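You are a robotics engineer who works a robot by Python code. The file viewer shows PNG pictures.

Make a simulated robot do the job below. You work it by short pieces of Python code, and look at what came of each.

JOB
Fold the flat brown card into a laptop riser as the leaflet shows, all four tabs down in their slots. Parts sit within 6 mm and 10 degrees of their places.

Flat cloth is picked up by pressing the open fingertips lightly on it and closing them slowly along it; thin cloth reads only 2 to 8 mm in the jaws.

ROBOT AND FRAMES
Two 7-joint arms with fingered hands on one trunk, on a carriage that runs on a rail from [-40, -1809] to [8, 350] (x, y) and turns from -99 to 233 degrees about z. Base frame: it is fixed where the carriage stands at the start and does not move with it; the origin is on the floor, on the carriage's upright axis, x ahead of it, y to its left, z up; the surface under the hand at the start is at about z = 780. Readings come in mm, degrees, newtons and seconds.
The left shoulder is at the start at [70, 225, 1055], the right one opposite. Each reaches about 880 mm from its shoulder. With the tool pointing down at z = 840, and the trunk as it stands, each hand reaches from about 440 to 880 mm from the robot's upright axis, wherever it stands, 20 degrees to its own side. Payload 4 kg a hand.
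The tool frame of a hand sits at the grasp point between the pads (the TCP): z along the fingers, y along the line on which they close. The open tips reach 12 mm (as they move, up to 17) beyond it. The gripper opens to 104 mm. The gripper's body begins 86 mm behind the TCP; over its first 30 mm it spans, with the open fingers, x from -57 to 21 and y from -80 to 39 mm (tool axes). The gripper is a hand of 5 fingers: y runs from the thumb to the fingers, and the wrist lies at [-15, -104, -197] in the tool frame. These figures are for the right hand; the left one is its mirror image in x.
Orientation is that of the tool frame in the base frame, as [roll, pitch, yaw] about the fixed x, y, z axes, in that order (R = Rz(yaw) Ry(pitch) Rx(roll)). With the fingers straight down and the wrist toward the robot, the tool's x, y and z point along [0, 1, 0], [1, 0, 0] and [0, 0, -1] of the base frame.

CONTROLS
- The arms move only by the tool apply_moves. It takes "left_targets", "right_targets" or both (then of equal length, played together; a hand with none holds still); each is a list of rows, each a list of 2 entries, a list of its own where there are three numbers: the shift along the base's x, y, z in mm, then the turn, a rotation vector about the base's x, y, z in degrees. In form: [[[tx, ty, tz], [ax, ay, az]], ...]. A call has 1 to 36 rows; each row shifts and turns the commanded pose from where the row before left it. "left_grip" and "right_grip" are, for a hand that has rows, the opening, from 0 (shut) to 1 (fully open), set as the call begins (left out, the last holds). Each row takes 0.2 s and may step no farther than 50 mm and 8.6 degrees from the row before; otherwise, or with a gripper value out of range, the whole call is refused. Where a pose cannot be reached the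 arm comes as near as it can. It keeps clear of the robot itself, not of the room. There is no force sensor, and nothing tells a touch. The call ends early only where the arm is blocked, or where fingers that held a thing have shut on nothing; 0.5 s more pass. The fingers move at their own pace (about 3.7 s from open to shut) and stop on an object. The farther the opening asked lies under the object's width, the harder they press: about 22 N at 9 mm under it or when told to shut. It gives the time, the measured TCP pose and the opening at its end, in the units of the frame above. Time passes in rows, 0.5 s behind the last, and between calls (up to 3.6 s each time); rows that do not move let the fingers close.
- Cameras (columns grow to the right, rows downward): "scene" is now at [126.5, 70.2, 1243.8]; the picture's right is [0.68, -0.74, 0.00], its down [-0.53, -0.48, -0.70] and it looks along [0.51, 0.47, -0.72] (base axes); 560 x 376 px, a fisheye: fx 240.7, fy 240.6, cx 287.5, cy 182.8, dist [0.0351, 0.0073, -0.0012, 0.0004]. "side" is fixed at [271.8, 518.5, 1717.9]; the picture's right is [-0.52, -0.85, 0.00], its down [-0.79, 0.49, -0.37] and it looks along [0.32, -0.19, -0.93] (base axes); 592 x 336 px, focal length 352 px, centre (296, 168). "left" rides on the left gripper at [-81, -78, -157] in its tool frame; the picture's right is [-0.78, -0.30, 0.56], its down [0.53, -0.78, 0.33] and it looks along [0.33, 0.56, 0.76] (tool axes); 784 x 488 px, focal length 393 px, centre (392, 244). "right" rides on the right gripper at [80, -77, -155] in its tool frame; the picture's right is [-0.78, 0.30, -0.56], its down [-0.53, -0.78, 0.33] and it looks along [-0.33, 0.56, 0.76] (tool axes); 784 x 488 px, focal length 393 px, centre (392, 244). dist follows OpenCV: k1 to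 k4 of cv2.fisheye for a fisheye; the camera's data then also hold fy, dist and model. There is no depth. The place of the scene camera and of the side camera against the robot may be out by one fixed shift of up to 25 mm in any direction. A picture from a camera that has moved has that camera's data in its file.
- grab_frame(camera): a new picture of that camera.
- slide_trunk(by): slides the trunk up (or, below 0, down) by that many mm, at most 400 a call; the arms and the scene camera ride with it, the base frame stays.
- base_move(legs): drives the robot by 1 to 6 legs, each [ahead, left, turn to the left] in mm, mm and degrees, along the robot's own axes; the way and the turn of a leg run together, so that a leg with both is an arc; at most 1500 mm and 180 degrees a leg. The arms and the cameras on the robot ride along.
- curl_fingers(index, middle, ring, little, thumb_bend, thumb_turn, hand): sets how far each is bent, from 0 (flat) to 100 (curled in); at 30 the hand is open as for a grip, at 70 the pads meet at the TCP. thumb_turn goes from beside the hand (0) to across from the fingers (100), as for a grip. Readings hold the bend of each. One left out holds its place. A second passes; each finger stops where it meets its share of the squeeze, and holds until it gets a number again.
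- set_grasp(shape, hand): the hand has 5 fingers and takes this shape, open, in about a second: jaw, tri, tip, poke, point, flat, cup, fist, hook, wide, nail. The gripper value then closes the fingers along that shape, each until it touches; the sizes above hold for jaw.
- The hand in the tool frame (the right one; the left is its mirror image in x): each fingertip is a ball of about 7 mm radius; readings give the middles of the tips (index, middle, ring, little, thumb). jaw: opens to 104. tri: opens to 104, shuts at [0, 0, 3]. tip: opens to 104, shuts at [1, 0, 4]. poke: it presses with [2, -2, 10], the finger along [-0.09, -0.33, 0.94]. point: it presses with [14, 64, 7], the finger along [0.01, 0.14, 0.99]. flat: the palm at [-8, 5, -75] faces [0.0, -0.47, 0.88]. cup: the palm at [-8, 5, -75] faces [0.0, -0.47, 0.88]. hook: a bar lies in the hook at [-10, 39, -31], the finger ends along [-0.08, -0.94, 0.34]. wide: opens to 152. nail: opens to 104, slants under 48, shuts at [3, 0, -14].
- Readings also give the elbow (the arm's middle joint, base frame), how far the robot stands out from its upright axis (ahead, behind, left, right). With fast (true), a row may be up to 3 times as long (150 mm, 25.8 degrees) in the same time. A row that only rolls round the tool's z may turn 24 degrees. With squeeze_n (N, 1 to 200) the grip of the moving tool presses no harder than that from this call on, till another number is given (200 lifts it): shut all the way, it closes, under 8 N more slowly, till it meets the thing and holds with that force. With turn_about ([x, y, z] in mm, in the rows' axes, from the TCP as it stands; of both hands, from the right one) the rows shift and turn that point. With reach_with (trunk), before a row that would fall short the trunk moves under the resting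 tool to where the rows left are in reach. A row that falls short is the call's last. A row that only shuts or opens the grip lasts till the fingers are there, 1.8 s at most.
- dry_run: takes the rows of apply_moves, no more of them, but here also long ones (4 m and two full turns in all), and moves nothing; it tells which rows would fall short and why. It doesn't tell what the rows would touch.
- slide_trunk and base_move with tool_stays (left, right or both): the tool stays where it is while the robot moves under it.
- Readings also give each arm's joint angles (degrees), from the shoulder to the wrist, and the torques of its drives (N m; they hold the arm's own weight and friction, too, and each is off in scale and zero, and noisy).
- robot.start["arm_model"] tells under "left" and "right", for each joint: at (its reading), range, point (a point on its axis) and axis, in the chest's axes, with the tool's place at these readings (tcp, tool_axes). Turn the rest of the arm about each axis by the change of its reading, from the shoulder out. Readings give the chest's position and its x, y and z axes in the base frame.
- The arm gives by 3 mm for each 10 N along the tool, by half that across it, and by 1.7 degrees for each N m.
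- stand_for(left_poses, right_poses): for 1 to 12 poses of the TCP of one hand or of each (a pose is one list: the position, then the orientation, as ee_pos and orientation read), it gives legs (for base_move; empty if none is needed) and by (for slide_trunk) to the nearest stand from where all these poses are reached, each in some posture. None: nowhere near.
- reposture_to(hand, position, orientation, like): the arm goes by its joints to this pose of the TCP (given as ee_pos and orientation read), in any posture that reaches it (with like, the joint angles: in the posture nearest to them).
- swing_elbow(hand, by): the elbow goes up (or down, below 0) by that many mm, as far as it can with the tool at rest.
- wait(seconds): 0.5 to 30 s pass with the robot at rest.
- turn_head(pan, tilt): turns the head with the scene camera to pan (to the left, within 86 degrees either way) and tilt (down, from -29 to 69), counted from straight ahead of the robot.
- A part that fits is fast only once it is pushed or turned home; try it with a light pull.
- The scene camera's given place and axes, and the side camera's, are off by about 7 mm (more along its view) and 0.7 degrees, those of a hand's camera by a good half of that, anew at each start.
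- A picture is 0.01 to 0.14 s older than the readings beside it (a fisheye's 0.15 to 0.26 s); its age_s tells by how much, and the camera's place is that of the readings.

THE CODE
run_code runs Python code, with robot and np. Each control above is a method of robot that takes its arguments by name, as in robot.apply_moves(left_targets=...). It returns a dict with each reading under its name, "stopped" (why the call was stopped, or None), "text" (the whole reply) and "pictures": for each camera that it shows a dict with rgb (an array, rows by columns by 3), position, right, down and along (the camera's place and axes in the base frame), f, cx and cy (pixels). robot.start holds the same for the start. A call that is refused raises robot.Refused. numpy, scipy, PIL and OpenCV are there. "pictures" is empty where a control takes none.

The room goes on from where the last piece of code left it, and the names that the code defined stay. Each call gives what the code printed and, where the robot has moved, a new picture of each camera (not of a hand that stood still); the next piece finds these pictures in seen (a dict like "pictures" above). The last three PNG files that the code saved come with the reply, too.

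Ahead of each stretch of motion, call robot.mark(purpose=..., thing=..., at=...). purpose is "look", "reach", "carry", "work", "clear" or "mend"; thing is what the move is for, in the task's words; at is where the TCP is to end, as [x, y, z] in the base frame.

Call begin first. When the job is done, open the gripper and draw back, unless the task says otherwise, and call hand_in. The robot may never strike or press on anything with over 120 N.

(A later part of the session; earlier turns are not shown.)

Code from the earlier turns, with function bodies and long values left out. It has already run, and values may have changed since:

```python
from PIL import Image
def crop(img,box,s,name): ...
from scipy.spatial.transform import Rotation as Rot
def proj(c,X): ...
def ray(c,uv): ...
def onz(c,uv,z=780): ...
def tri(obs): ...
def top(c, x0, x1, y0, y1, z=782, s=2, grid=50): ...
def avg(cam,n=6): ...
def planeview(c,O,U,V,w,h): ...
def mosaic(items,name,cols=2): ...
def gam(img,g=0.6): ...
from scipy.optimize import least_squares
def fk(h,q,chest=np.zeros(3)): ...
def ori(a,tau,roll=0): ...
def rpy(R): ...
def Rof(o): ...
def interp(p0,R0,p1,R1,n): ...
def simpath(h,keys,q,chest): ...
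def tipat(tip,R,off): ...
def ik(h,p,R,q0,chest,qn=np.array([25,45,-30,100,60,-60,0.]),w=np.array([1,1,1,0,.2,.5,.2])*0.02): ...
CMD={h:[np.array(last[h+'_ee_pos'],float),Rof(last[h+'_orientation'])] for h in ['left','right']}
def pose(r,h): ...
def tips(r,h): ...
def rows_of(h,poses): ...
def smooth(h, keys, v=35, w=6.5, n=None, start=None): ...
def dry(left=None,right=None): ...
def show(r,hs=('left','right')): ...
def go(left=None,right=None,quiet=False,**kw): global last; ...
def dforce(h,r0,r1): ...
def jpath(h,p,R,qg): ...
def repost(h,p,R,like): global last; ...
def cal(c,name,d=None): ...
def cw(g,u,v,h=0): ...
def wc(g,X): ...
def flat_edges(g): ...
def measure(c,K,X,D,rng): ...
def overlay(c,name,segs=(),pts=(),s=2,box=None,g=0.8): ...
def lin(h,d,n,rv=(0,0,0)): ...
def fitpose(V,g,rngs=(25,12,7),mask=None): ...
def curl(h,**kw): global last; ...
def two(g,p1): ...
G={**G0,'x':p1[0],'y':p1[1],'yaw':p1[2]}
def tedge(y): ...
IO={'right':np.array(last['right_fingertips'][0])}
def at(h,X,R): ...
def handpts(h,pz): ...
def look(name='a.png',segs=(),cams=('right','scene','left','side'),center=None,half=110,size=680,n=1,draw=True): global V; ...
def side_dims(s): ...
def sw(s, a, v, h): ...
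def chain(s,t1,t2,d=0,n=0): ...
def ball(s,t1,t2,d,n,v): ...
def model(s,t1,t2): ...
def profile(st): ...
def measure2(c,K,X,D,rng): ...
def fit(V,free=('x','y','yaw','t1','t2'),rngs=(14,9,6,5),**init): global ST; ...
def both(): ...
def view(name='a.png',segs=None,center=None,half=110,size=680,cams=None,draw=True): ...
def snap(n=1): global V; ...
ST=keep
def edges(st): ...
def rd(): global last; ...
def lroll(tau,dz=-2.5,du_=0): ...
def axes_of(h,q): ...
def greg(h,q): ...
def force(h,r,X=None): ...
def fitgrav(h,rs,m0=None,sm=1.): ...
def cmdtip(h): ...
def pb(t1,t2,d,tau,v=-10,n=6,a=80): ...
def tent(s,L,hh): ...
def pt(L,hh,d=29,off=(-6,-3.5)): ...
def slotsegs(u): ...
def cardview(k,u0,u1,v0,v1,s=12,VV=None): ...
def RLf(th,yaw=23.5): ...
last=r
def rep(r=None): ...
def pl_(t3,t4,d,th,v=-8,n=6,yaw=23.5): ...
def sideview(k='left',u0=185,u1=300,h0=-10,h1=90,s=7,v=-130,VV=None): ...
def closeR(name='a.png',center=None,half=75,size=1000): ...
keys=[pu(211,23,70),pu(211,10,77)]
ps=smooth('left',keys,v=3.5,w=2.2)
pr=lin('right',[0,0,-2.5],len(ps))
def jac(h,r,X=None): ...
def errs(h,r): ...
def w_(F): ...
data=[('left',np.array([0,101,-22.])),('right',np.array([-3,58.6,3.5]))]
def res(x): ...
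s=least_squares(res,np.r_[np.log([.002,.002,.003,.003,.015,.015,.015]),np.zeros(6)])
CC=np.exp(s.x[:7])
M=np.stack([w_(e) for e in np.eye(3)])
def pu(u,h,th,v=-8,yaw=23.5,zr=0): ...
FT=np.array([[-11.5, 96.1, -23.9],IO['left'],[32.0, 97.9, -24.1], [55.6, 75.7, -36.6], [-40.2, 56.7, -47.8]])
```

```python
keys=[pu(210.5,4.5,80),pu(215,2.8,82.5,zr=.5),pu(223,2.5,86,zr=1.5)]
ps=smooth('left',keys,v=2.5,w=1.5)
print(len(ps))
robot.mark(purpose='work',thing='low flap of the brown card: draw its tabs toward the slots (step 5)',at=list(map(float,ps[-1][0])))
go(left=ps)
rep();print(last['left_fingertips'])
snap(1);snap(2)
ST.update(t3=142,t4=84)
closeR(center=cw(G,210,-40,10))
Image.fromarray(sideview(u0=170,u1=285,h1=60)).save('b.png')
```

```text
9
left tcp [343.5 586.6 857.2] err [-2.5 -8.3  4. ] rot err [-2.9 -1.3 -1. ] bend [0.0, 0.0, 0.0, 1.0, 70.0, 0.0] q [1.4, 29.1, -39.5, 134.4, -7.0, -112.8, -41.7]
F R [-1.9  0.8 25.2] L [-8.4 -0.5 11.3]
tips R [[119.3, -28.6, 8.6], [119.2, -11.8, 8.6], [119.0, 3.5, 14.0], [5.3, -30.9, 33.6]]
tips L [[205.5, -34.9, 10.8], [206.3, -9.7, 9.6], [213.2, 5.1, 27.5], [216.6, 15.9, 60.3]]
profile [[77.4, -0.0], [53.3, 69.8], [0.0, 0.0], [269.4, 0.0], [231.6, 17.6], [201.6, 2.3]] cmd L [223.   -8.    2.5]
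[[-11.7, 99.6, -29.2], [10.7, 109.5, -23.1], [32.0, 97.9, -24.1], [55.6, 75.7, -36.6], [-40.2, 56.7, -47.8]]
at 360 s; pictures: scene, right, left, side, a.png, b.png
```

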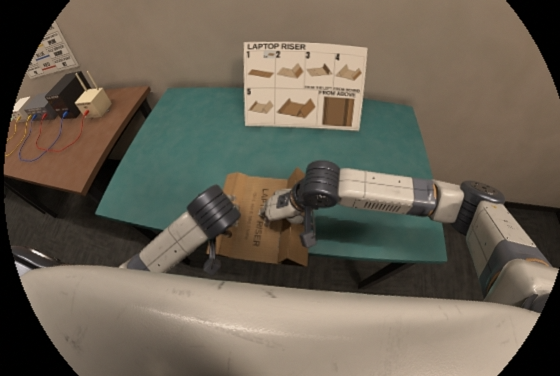

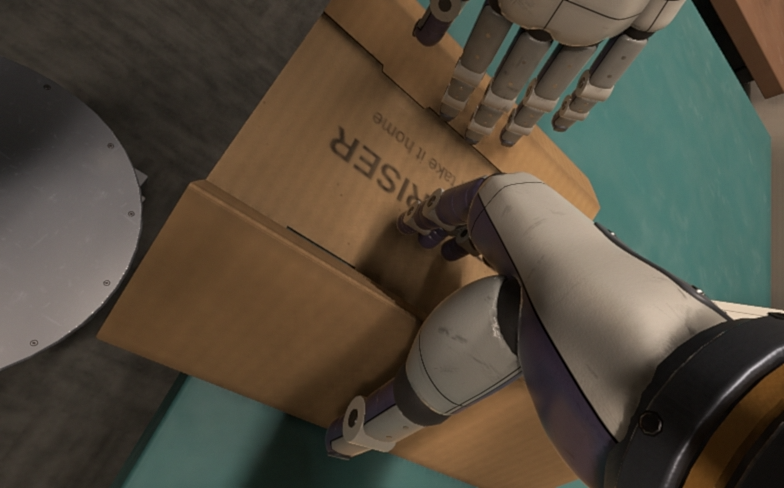

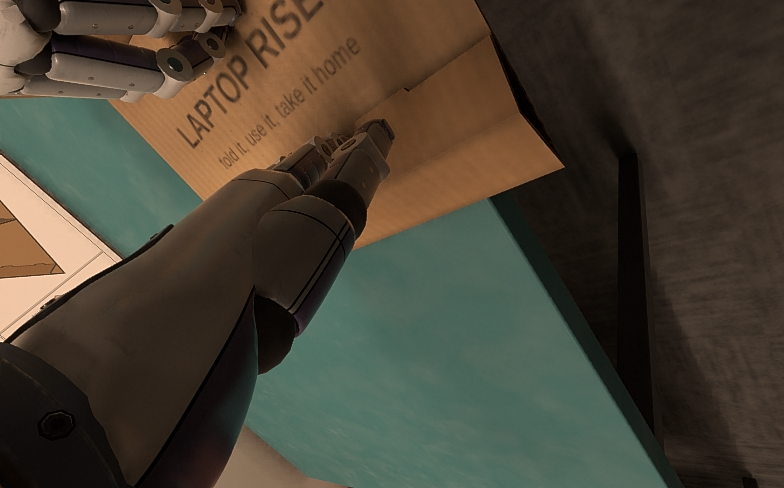

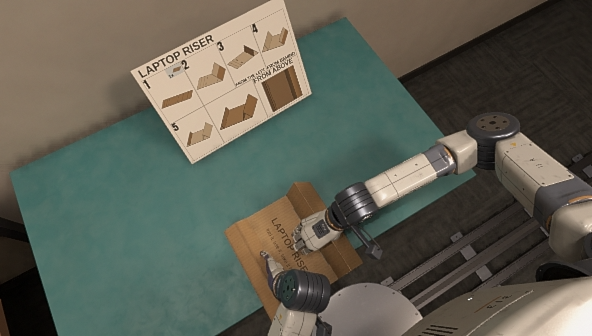

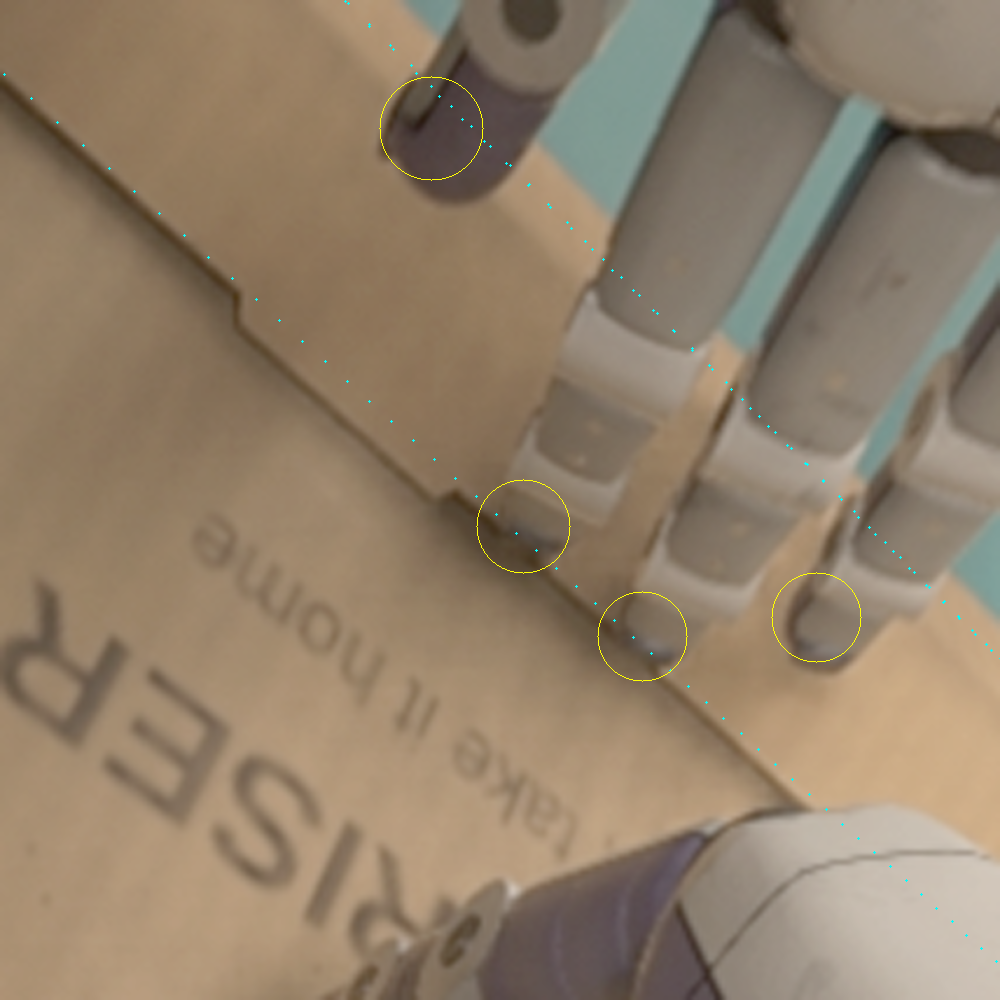

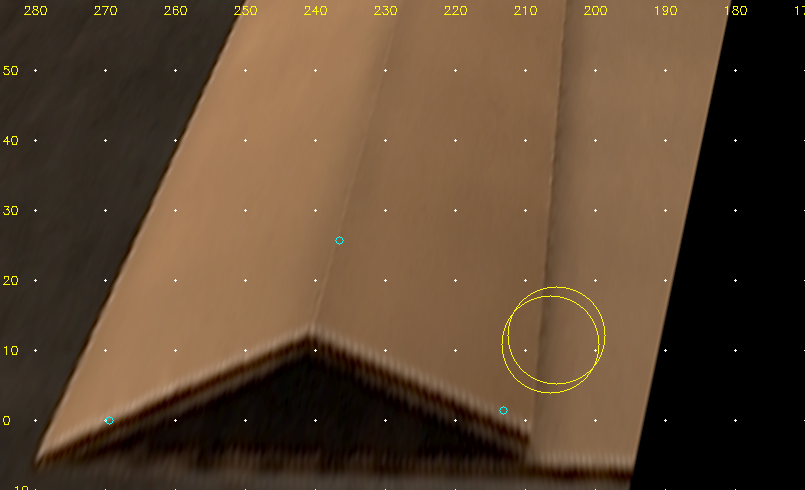

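```python
rd();show(last,['left','right']);print(last['left_fingertips'])
snap(3)
fit(V,free=('x','y','yaw'),rngs=(12,8,5,4),t3=156,t4=49,y=ST['y']+6)
rep()
view(center=cw(G,200,-20,20),half=170)
Image.fromarray(sideview(u0=170,u1=285,h1=60)).save('b.png')
```

```text
left tcp [344.5 587.5 857.5] err [-1.5 -7.4  4.3] rot err [-2.8 -1.1 -1. ] bend [0.0, 0.0, 0.0, 1.0, 70.0, 0.0] q [1.4, 29.1, -39.5, 134.4, -6.9, -112.9, -41.8]
right tcp [372.9 365.6 805.8] err [ 0.8  6.9 12.6] rot err [ 3.4 -1.   0.2] bend [30.0, 32.0, 30.0, 30.0, 34.0, 97.0] q [53.5, 25.8, -89.5, 110.3, 51.1, -61.8, -2.3]
[[-11.7, 96.3, -24.5], [10.9, 106.7, -19.2], [32.0, 97.9, -24.1], [55.6, 75.7, -36.6], [-40.2, 56.7, -47.8]]
{'x': 400.0, 'y': 309.0, 'yaw': -0.0, 't1': 127.3, 't2': 123.6, 't3': 156, 't4': 49, 'lift': 0} {'right': 58, 'scene': 108, 'left': 41, 'side': 107} med 0.48
F R [ 3.1 -0.1 22.6] L [-9.  -0.2 10.6]
tips R [[113.1, -29.1, 7.6], [109.5, -12.2, 9.0], [113.1, 3.0, 12.9], [-1.0, -30.2, 32.6]]
tips L [[203.9, -34.8, 10.9], [203.8, -9.3, 9.7], [206.0, 5.6, 27.6], [209.4, 16.4, 60.4]]
profile [[77.4, -0.0], [53.3, 69.8], [0.0, 0.0], [269.4, 0.0], [231.3, 16.9], [200.8, 2.7]] cmd L [214.8  -8.4   2.5]
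at 368 s; pictures: scene, right, left, side, a.png, b.png
```

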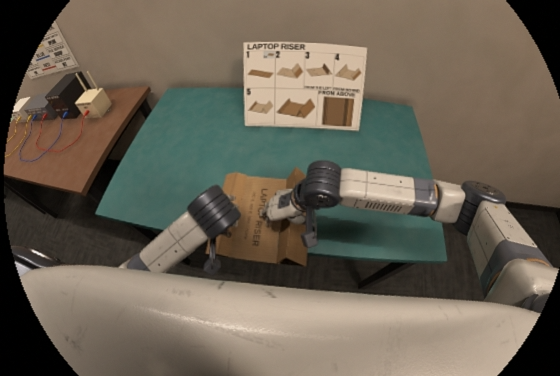

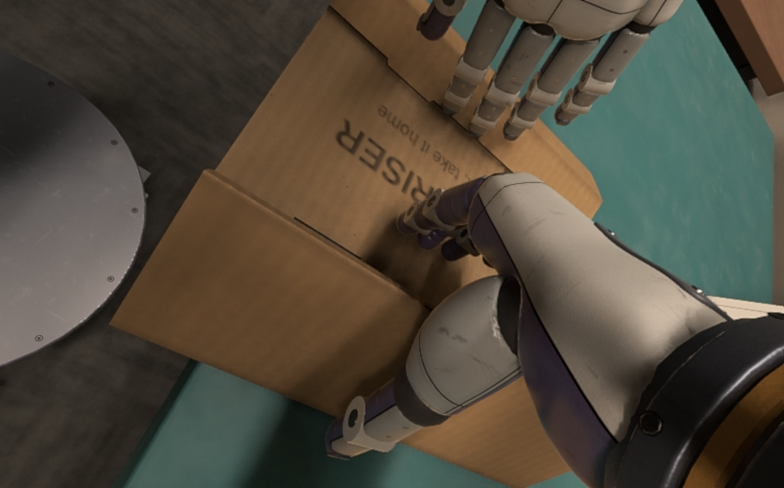

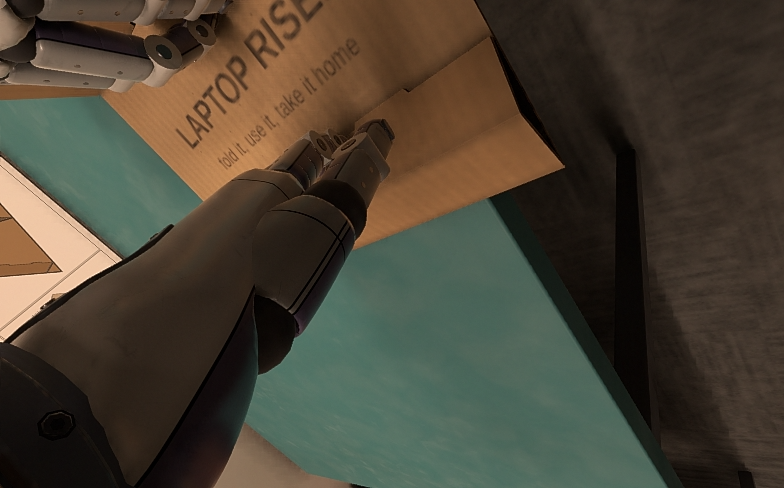

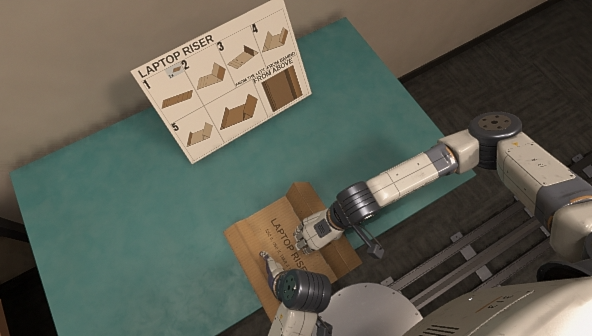

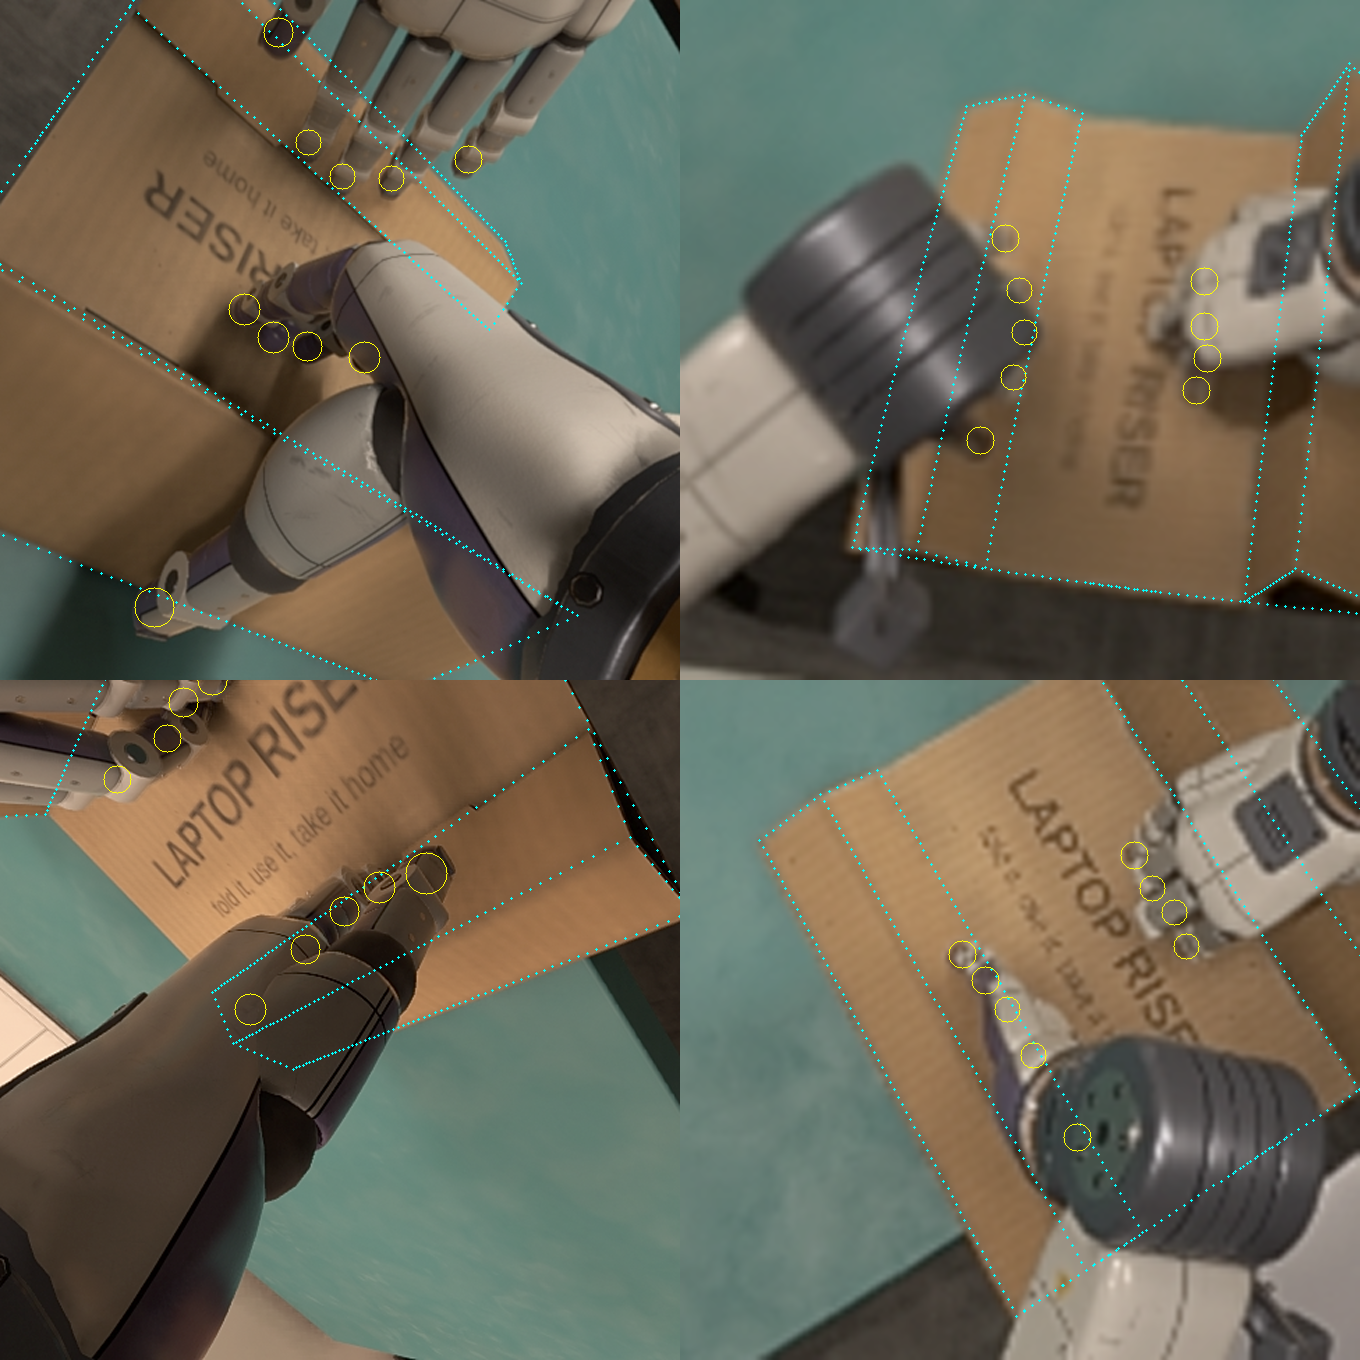

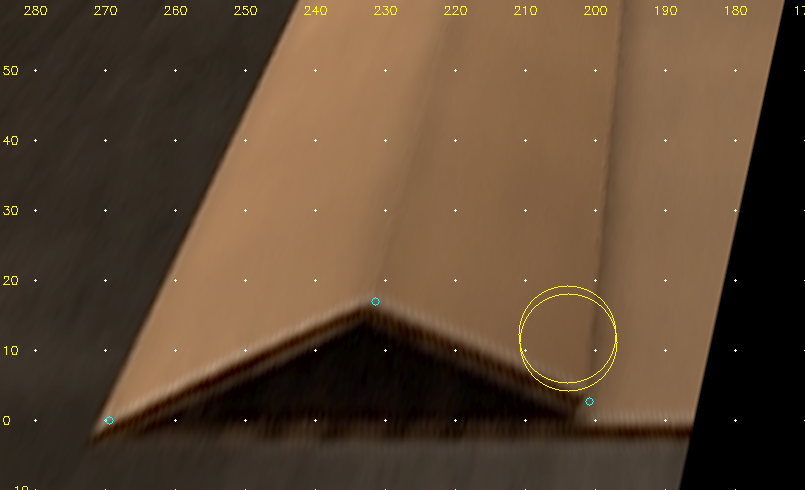

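```python
p,R=CMD['right'];pr=smooth('right',[(p+w_([-30,0,1]),R)],v=5)
robot.mark(purpose='reach',thing='brown card: brace it at the foot of the tall flap',at=list(map(float,pr[-1][0])))
go(right=pr)
snap(1);snap(2)
fit(V,free=('x','y','yaw'),rngs=(10,6,4))
rep()
view(center=cw(G,130,-20,20),half=170)
Image.fromarray(sideview(u0=170,u1=285,h1=60)).save('b.png')
```

```text
right tcp [372.9 337.7 804.7] err [ 0.8  9.  10.5] rot err [ 3.7 -1.   0.6] bend [30.0, 33.0, 30.0, 30.0, 35.0, 97.0] q [53.3, 30.9, -89.3, 113.0, 52.2, -60.1, -4.6]
{'x': 400.3, 'y': 308.8, 'yaw': 0.1, 't1': 127.3, 't2': 123.6, 't3': 156, 't4': 49, 'lift': 0} {'right': 59, 'scene': 108, 'left': 38, 'side': 107} med 0.52
F R [11.1  0.5 16.6] L [-6.3 -0.3 10.5]
tips R [[85.5, -29.6, 6.8], [82.0, -12.6, 8.2], [85.6, 2.6, 12.1], [-28.7, -30.1, 31.2]]
tips L [[205.6, -36.1, 9.9], [205.2, -11.0, 11.0], [208.8, 4.7, 27.1], [212.2, 15.5, 59.9]]
profile [[77.4, -0.0], [53.3, 69.8], [0.0, 0.0], [269.4, 0.0], [231.3, 16.9], [200.8, 2.7]] cmd L [215.   -8.1   2.5]
at 377 s; pictures: scene, right, left, side, a.png, b.png
```

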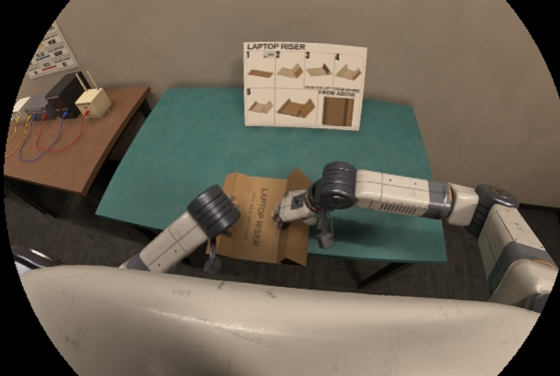

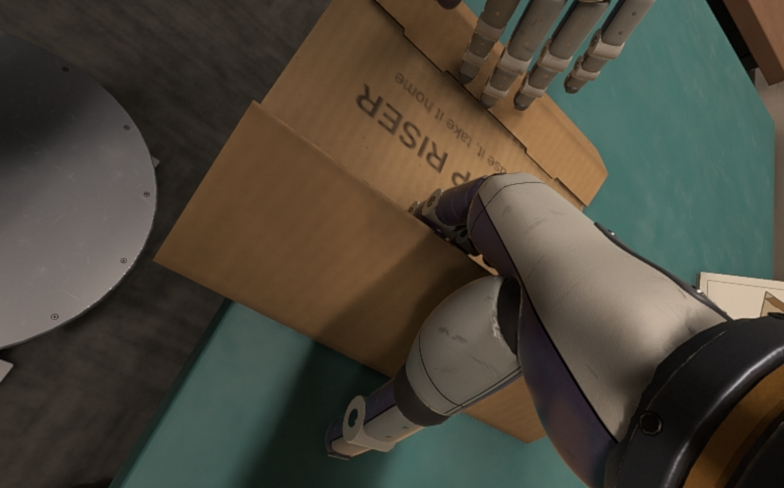

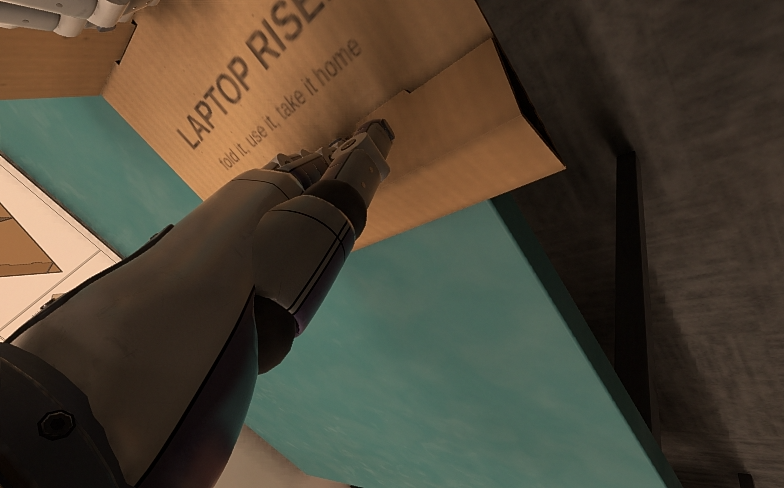

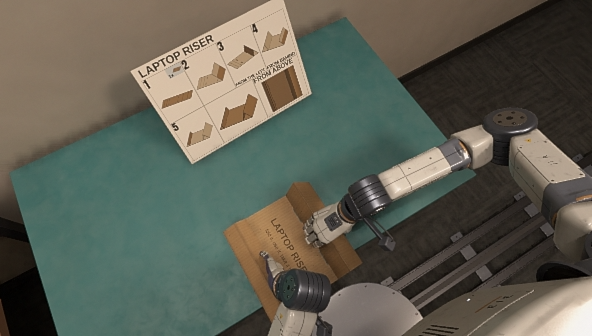

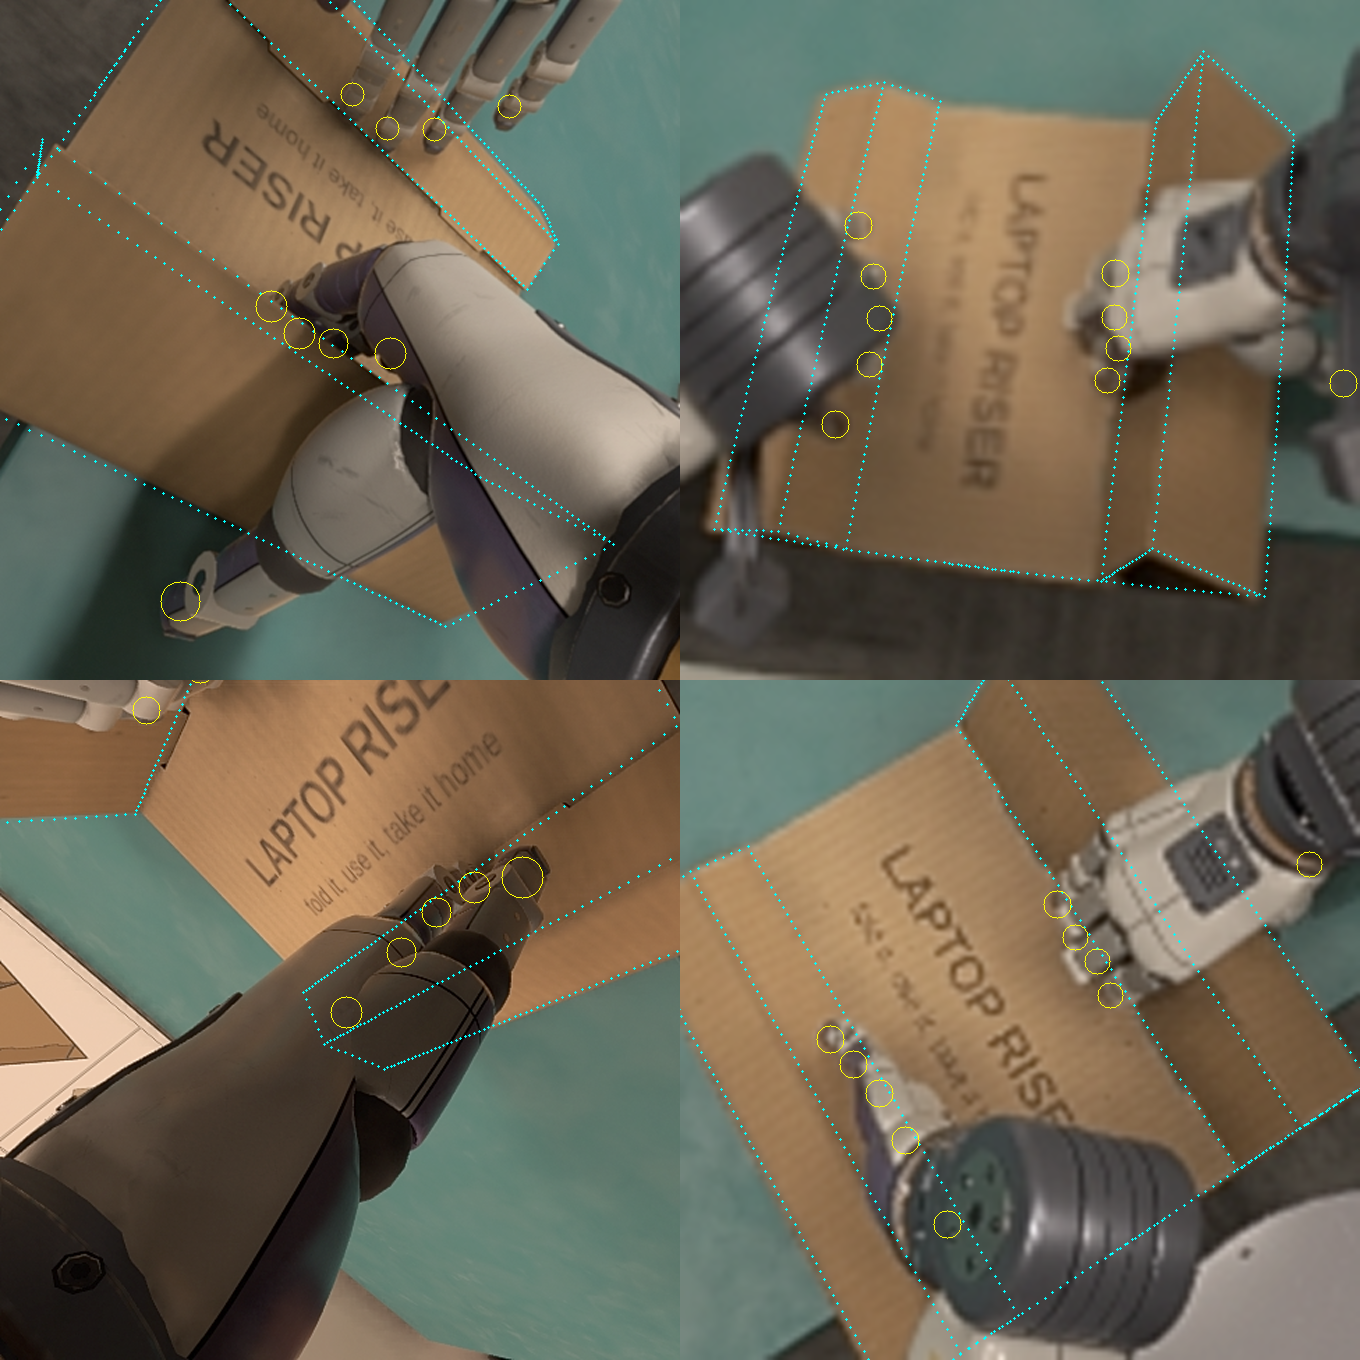

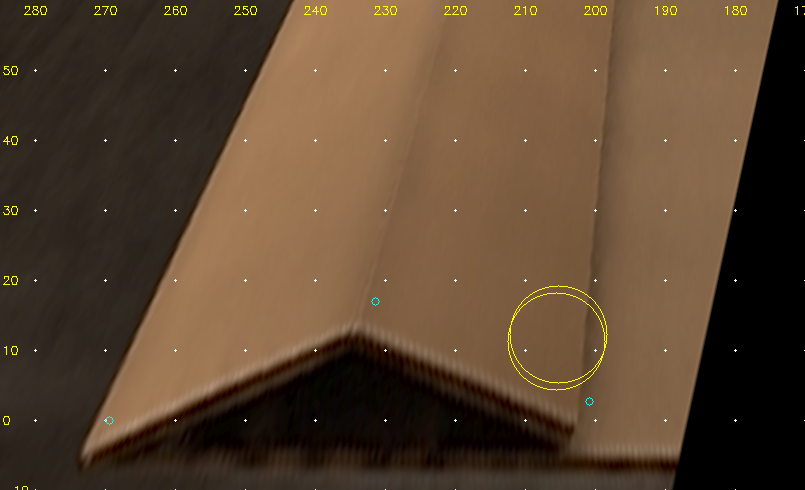

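```python
keys=[pu(221.5,-2,86,zr=1.7),pu(232,-5,86,zr=2),pu(238,-2.5,86,zr=2.5)]
ps=smooth('left',keys,v=4.5,w=1.5)
print(len(ps))
robot.mark(purpose='work',thing='low flap of the brown card: draw its tabs toward the slots (step 5)',at=list(map(float,ps[-1][0])))
go(left=ps)
rep();print(last['left_fingertips'],last['right_fingertips'])
snap(1)
closeR(center=cw(G,210,-40,10))
Image.fromarray(sideview(u0=170,u1=285,h1=60)).save('b.png')
```

```text
8
left tcp [343.1 603.4 854.3] err [ -1.9 -13.9   6.1] rot err [-5.2 -1.7 -2.2] bend [0.0, 0.0, 0.0, 1.0, 70.0, 0.0] q [-1.3, 32.6, -35.3, 135.9, -2.7, -108.7, -41.3]
F R [ 4.8 -0.1 20. ] L [-17.3  -2.5  17.8]
tips R [[81.9, -30.3, 7.6], [85.6, -13.8, 7.9], [83.7, 1.9, 12.2], [-32.1, -31.6, 33.0]]
tips L [[210.6, -34.4, 12.3], [211.0, -10.8, 10.5], [219.8, 4.5, 28.0], [224.5, 15.1, 60.7]]
profile [[77.4, -0.0], [53.3, 69.8], [0.0, 0.0], [269.4, 0.0], [231.3, 16.9], [200.8, 2.7]] cmd L [238.   -8.   -2.5]
[[-10.5, 99.9, -30.3], [10.2, 109.9, -24.3], [32.0, 97.9, -24.1], [55.6, 75.7, -36.6], [-40.2, 56.7, -47.8]] [[5.5, 58.1, 2.9], [-10.8, 62.7, 2.8], [-26.9, 60.9, -0.1], [-43.5, 57.0, -18.5], [-0.2, -58.5, 1.7]]
at 382 s; pictures: scene, left, side, a.png, b.png
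```

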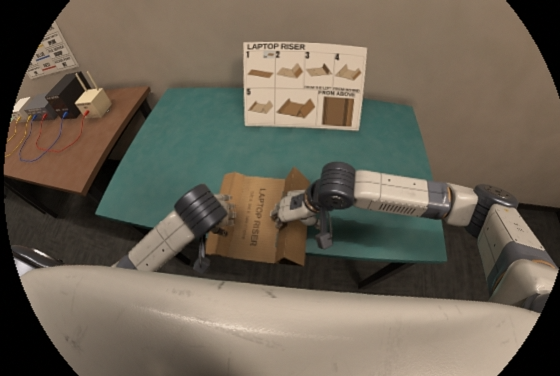

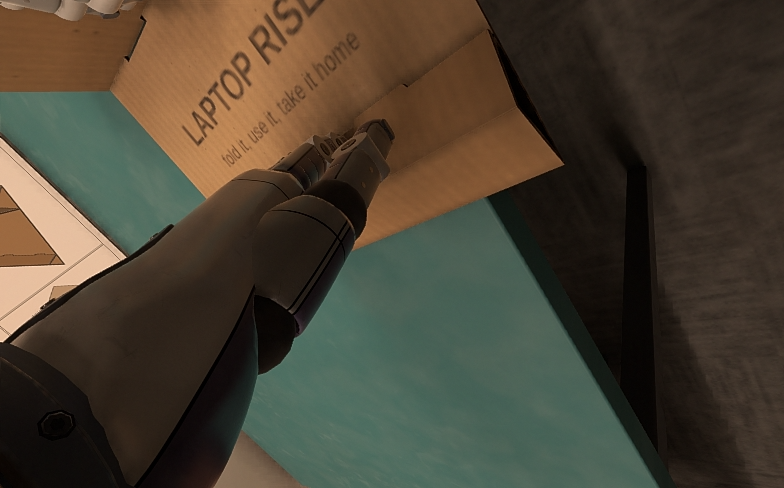

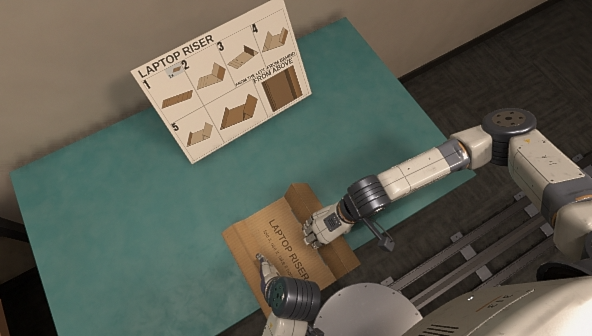

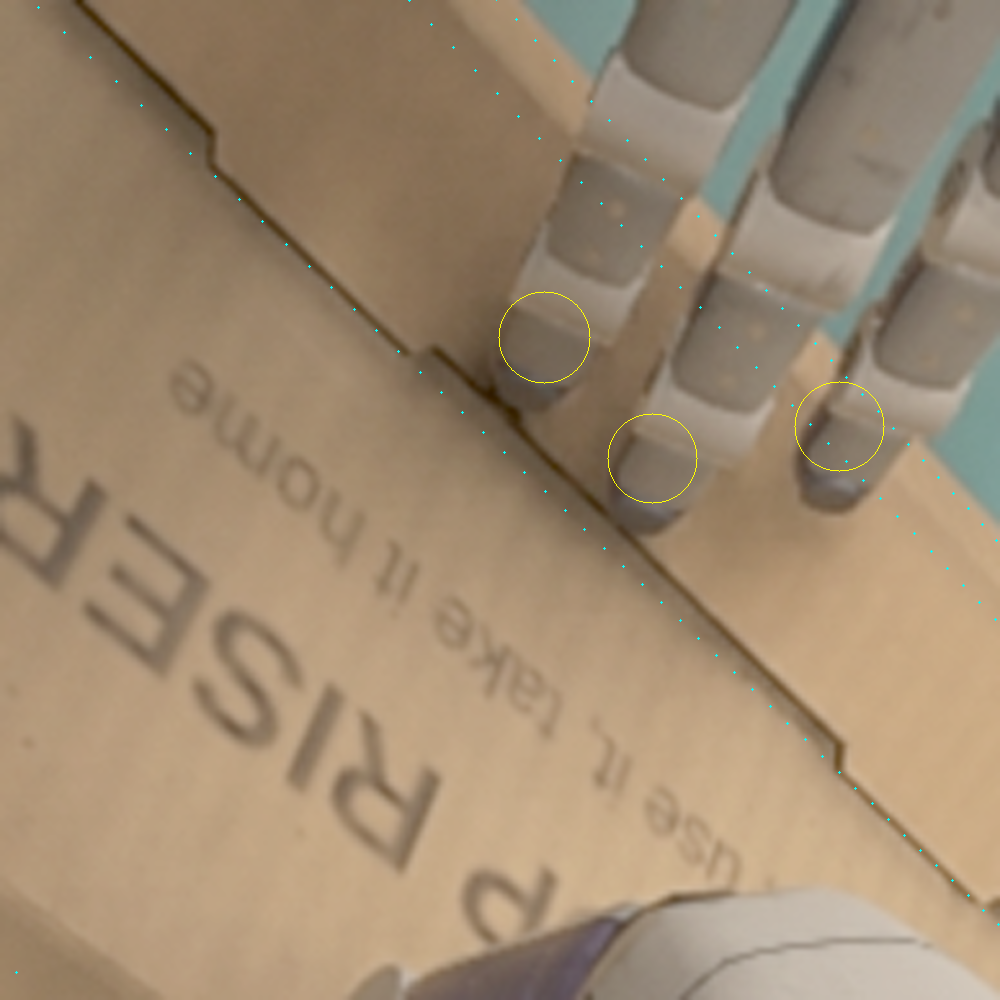

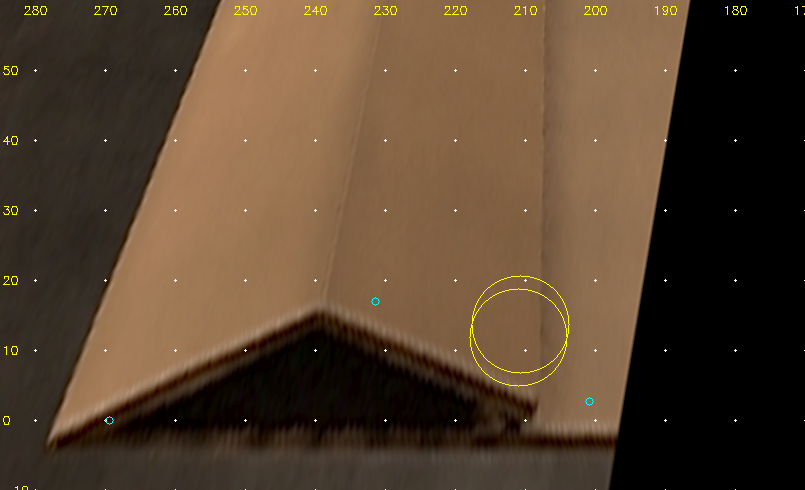

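```python
r=rd();V={k:r['pictures'][k] for k in ('right','scene','left','side') if k in r['pictures']}
if len(V)<4: snap(1)
show(last,['left','right']);print(last['left_fingertips'],last['right_fingertips'])
fit(V,free=('x','y','yaw'),rngs=(12,8,5,4),y=ST['y']+6)
fit(V,free=('x','y','yaw','t1','t2'),rngs=(5,4))
rep()
view(center=cw(G,130,-20,20),half=170)
Image.fromarray(sideview(u0=170,u1=285,h1=60)).save('b.png')
```

```text
left tcp [344.8 599.4 854.5] err [ -0.2 -17.9   6.3] rot err [-5.8 -1.4 -2.1] bend [1.0, 0.0, 0.0, 1.0, 70.0, 0.0] q [-1.2, 32.3, -35.2, 135.9, -2.2, -108.5, -41.3]
right tcp [371.9 337.6 805.8] err [-0.2  8.9 11.6] rot err [ 3.6 -0.9  0.5] bend [32.0, 30.0, 30.0, 30.0, 34.0, 97.0] q [53.4, 30.5, -89.3, 112.9, 52.2, -60.3, -4.3]
[[-11.1, 95.7, -24.3], [10.9, 106.4, -18.5], [32.0, 97.9, -24.1], [55.6, 75.7, -36.6], [-40.2, 56.7, -47.8]] [[5.7, 58.7, 2.6], [-11.8, 60.4, 4.3], [-26.9, 59.7, -0.2], [-43.5, 57.0, -18.5], [-0.2, -58.5, 1.7]]
{'x': 400.1, 'y': 315.2, 'yaw': 0.1, 't1': 127.3, 't2': 123.6, 't3': 156, 't4': 49, 'lift': 0} {'right': 66, 'scene': 111, 'left': 40, 'side': 108} med 0.50
{'x': 400.2, 'y': 315.7, 'yaw': 0.2, 't1': 126.1, 't2': 124.1, 't3': 156, 't4': 49, 'lift': 0} {'right': 65, 'scene': 110, 'left': 38, 'side': 109} med 0.42
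F R [14.3  1.3 16.4] L [-21.8  -0.7  15.9]
tips R [[79.1, -30.5, 8.0], [79.7, -12.9, 7.1], [79.3, 1.9, 12.7], [-35.7, -31.1, 32.4]]
tips L [[206.4, -33.7, 12.6], [206.3, -8.6, 10.7], [208.5, 6.3, 28.7], [213.5, 17.0, 61.3]]
profile [[76.8, 1.4], [51.8, 70.9], [0.0, 0.0], [269.4, 0.0], [231.3, 16.9], [200.8, 2.7]] cmd L [231.1  -7.8  -2.5]
at 387 s; pictures: scene, side, a.png, b.png
```

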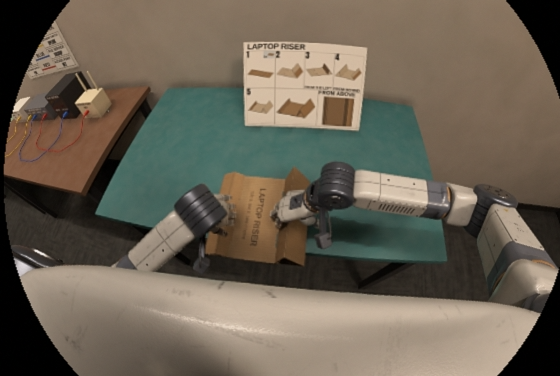

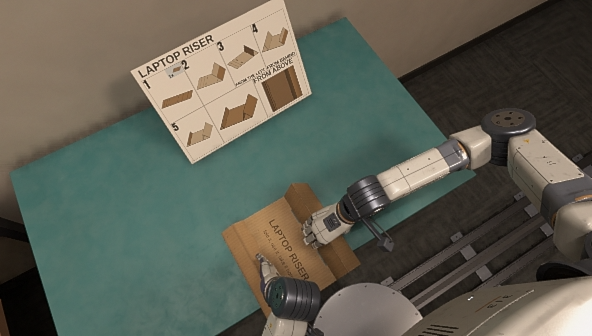

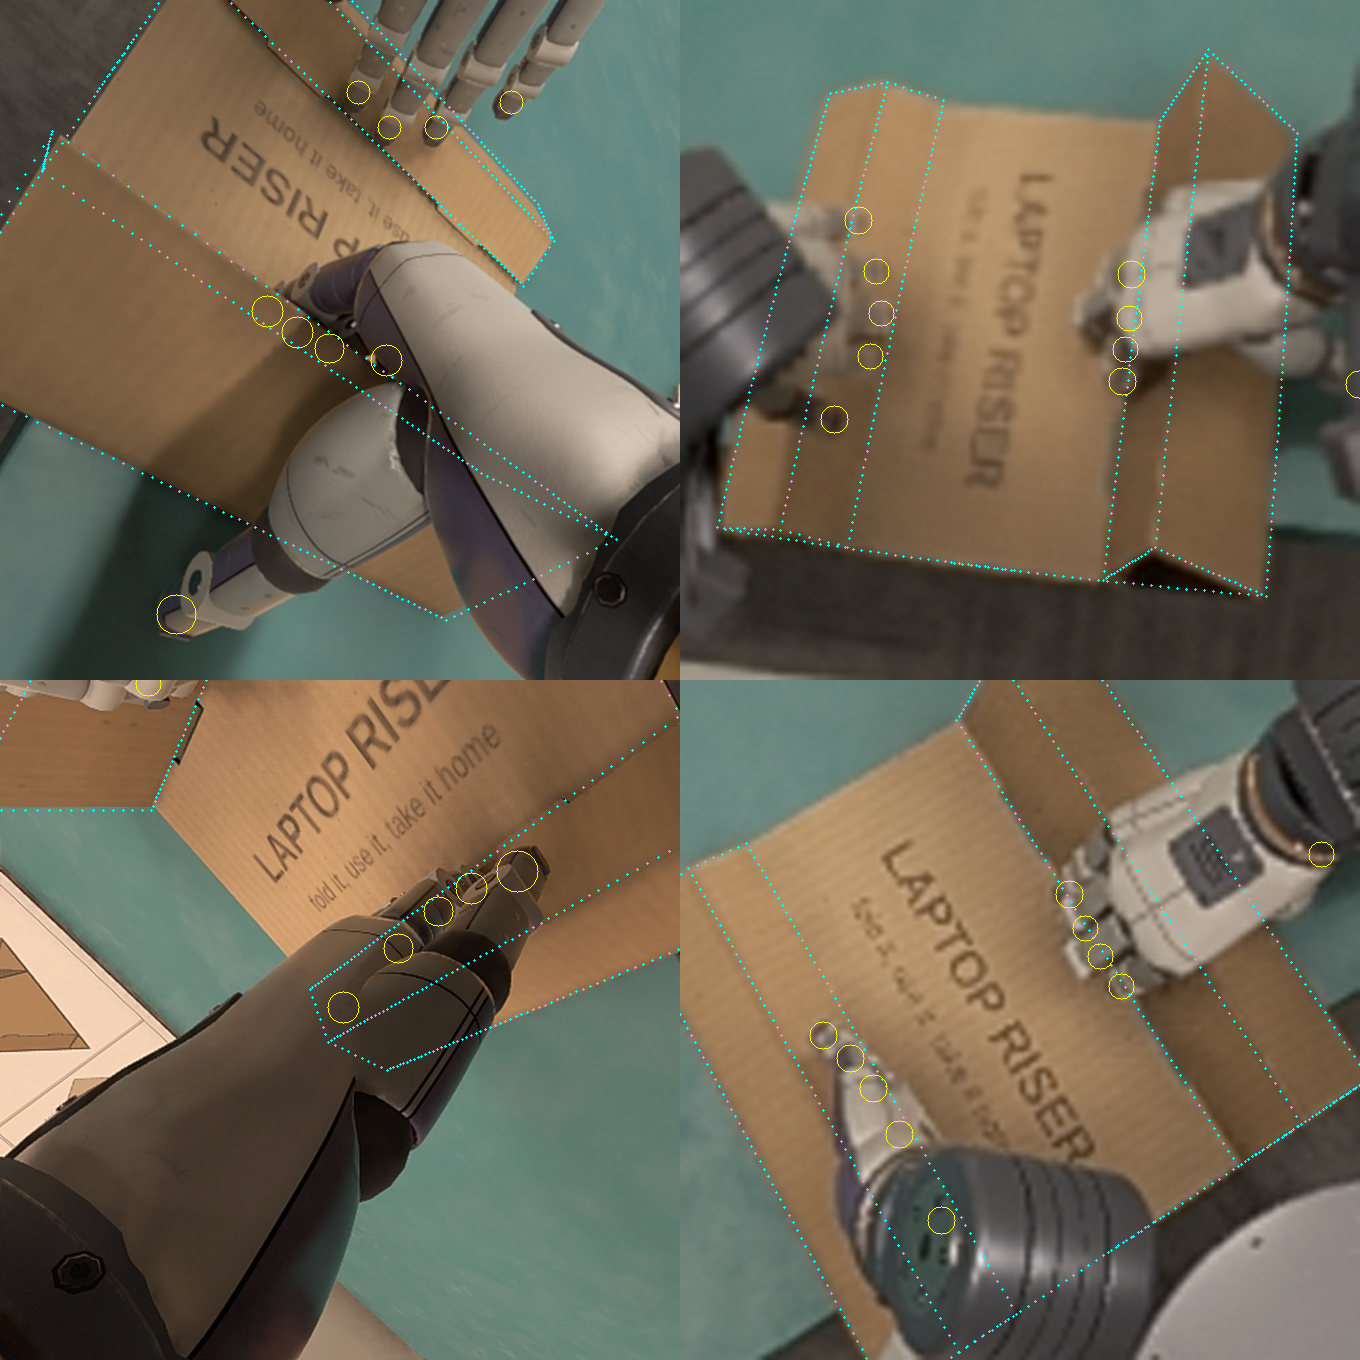

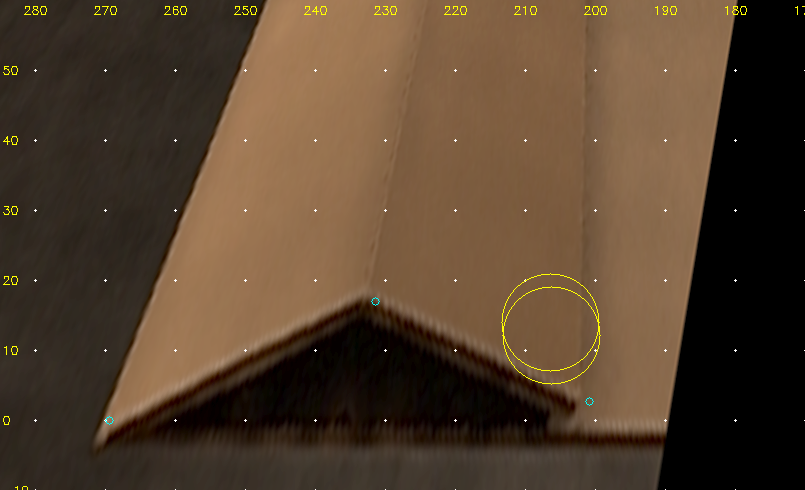

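```python
keys=[pu(232.5,0.3,86,zr=2.5),pu(235,2.2,86.5,zr=2.7),pu(239,2.6,87,zr=3)]
ps=smooth('left',keys,v=1.6,w=1.5)
print(len(ps))
robot.mark(purpose='work',thing='low flap of the brown card: draw its tabs toward the slots (step 5)',at=list(map(float,ps[-1][0])))
go(left=ps)
rep();print(last['left_fingertips'],last['right_fingertips'])
snap(1)
closeR(center=cw(G,220,-40,10))
Image.fromarray(sideview(u0=170,u1=285,h1=60)).save('b.png')
```

```text
8
left tcp [344.2 608.7 859.5] err [  0.  -14.9   4.9] rot err [-5.3 -1.7 -2.3] bend [0.0, 0.0, 0.0, 1.0, 70.0, 0.0] q [-0.9, 32.8, -35.1, 136.4, -2.8, -110.1, -41.5]
F R [15.5  1.2 16.1] L [-21.7  -0.2  15.2]
tips R [[78.1, -30.2, 6.3], [79.1, -12.8, 6.7], [80.3, 2.5, 10.7], [-35.3, -30.3, 31.4]]
tips L [[215.4, -35.6, 14.6], [216.8, -5.3, 16.1], [219.3, 6.3, 32.0], [223.6, 16.9, 64.8]]
profile [[76.8, 1.4], [51.8, 70.9], [0.0, 0.0], [269.4, 0.0], [231.3, 16.9], [200.8, 2.7]] cmd L [239.   -8.    2.6]
[[-13.5, 96.8, -25.7], [14.7, 106.4, -19.6], [32.0, 97.9, -24.1], [55.6, 75.7, -36.6], [-40.2, 56.7, -47.8]] [[6.2, 57.4, 3.6], [-11.2, 59.3, 3.9], [-26.6, 60.5, 0.6], [-43.5, 57.0, -18.5], [-0.2, -58.5, 1.7]]
at 392 s; pictures: scene, left, side, a.png, b.png
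```

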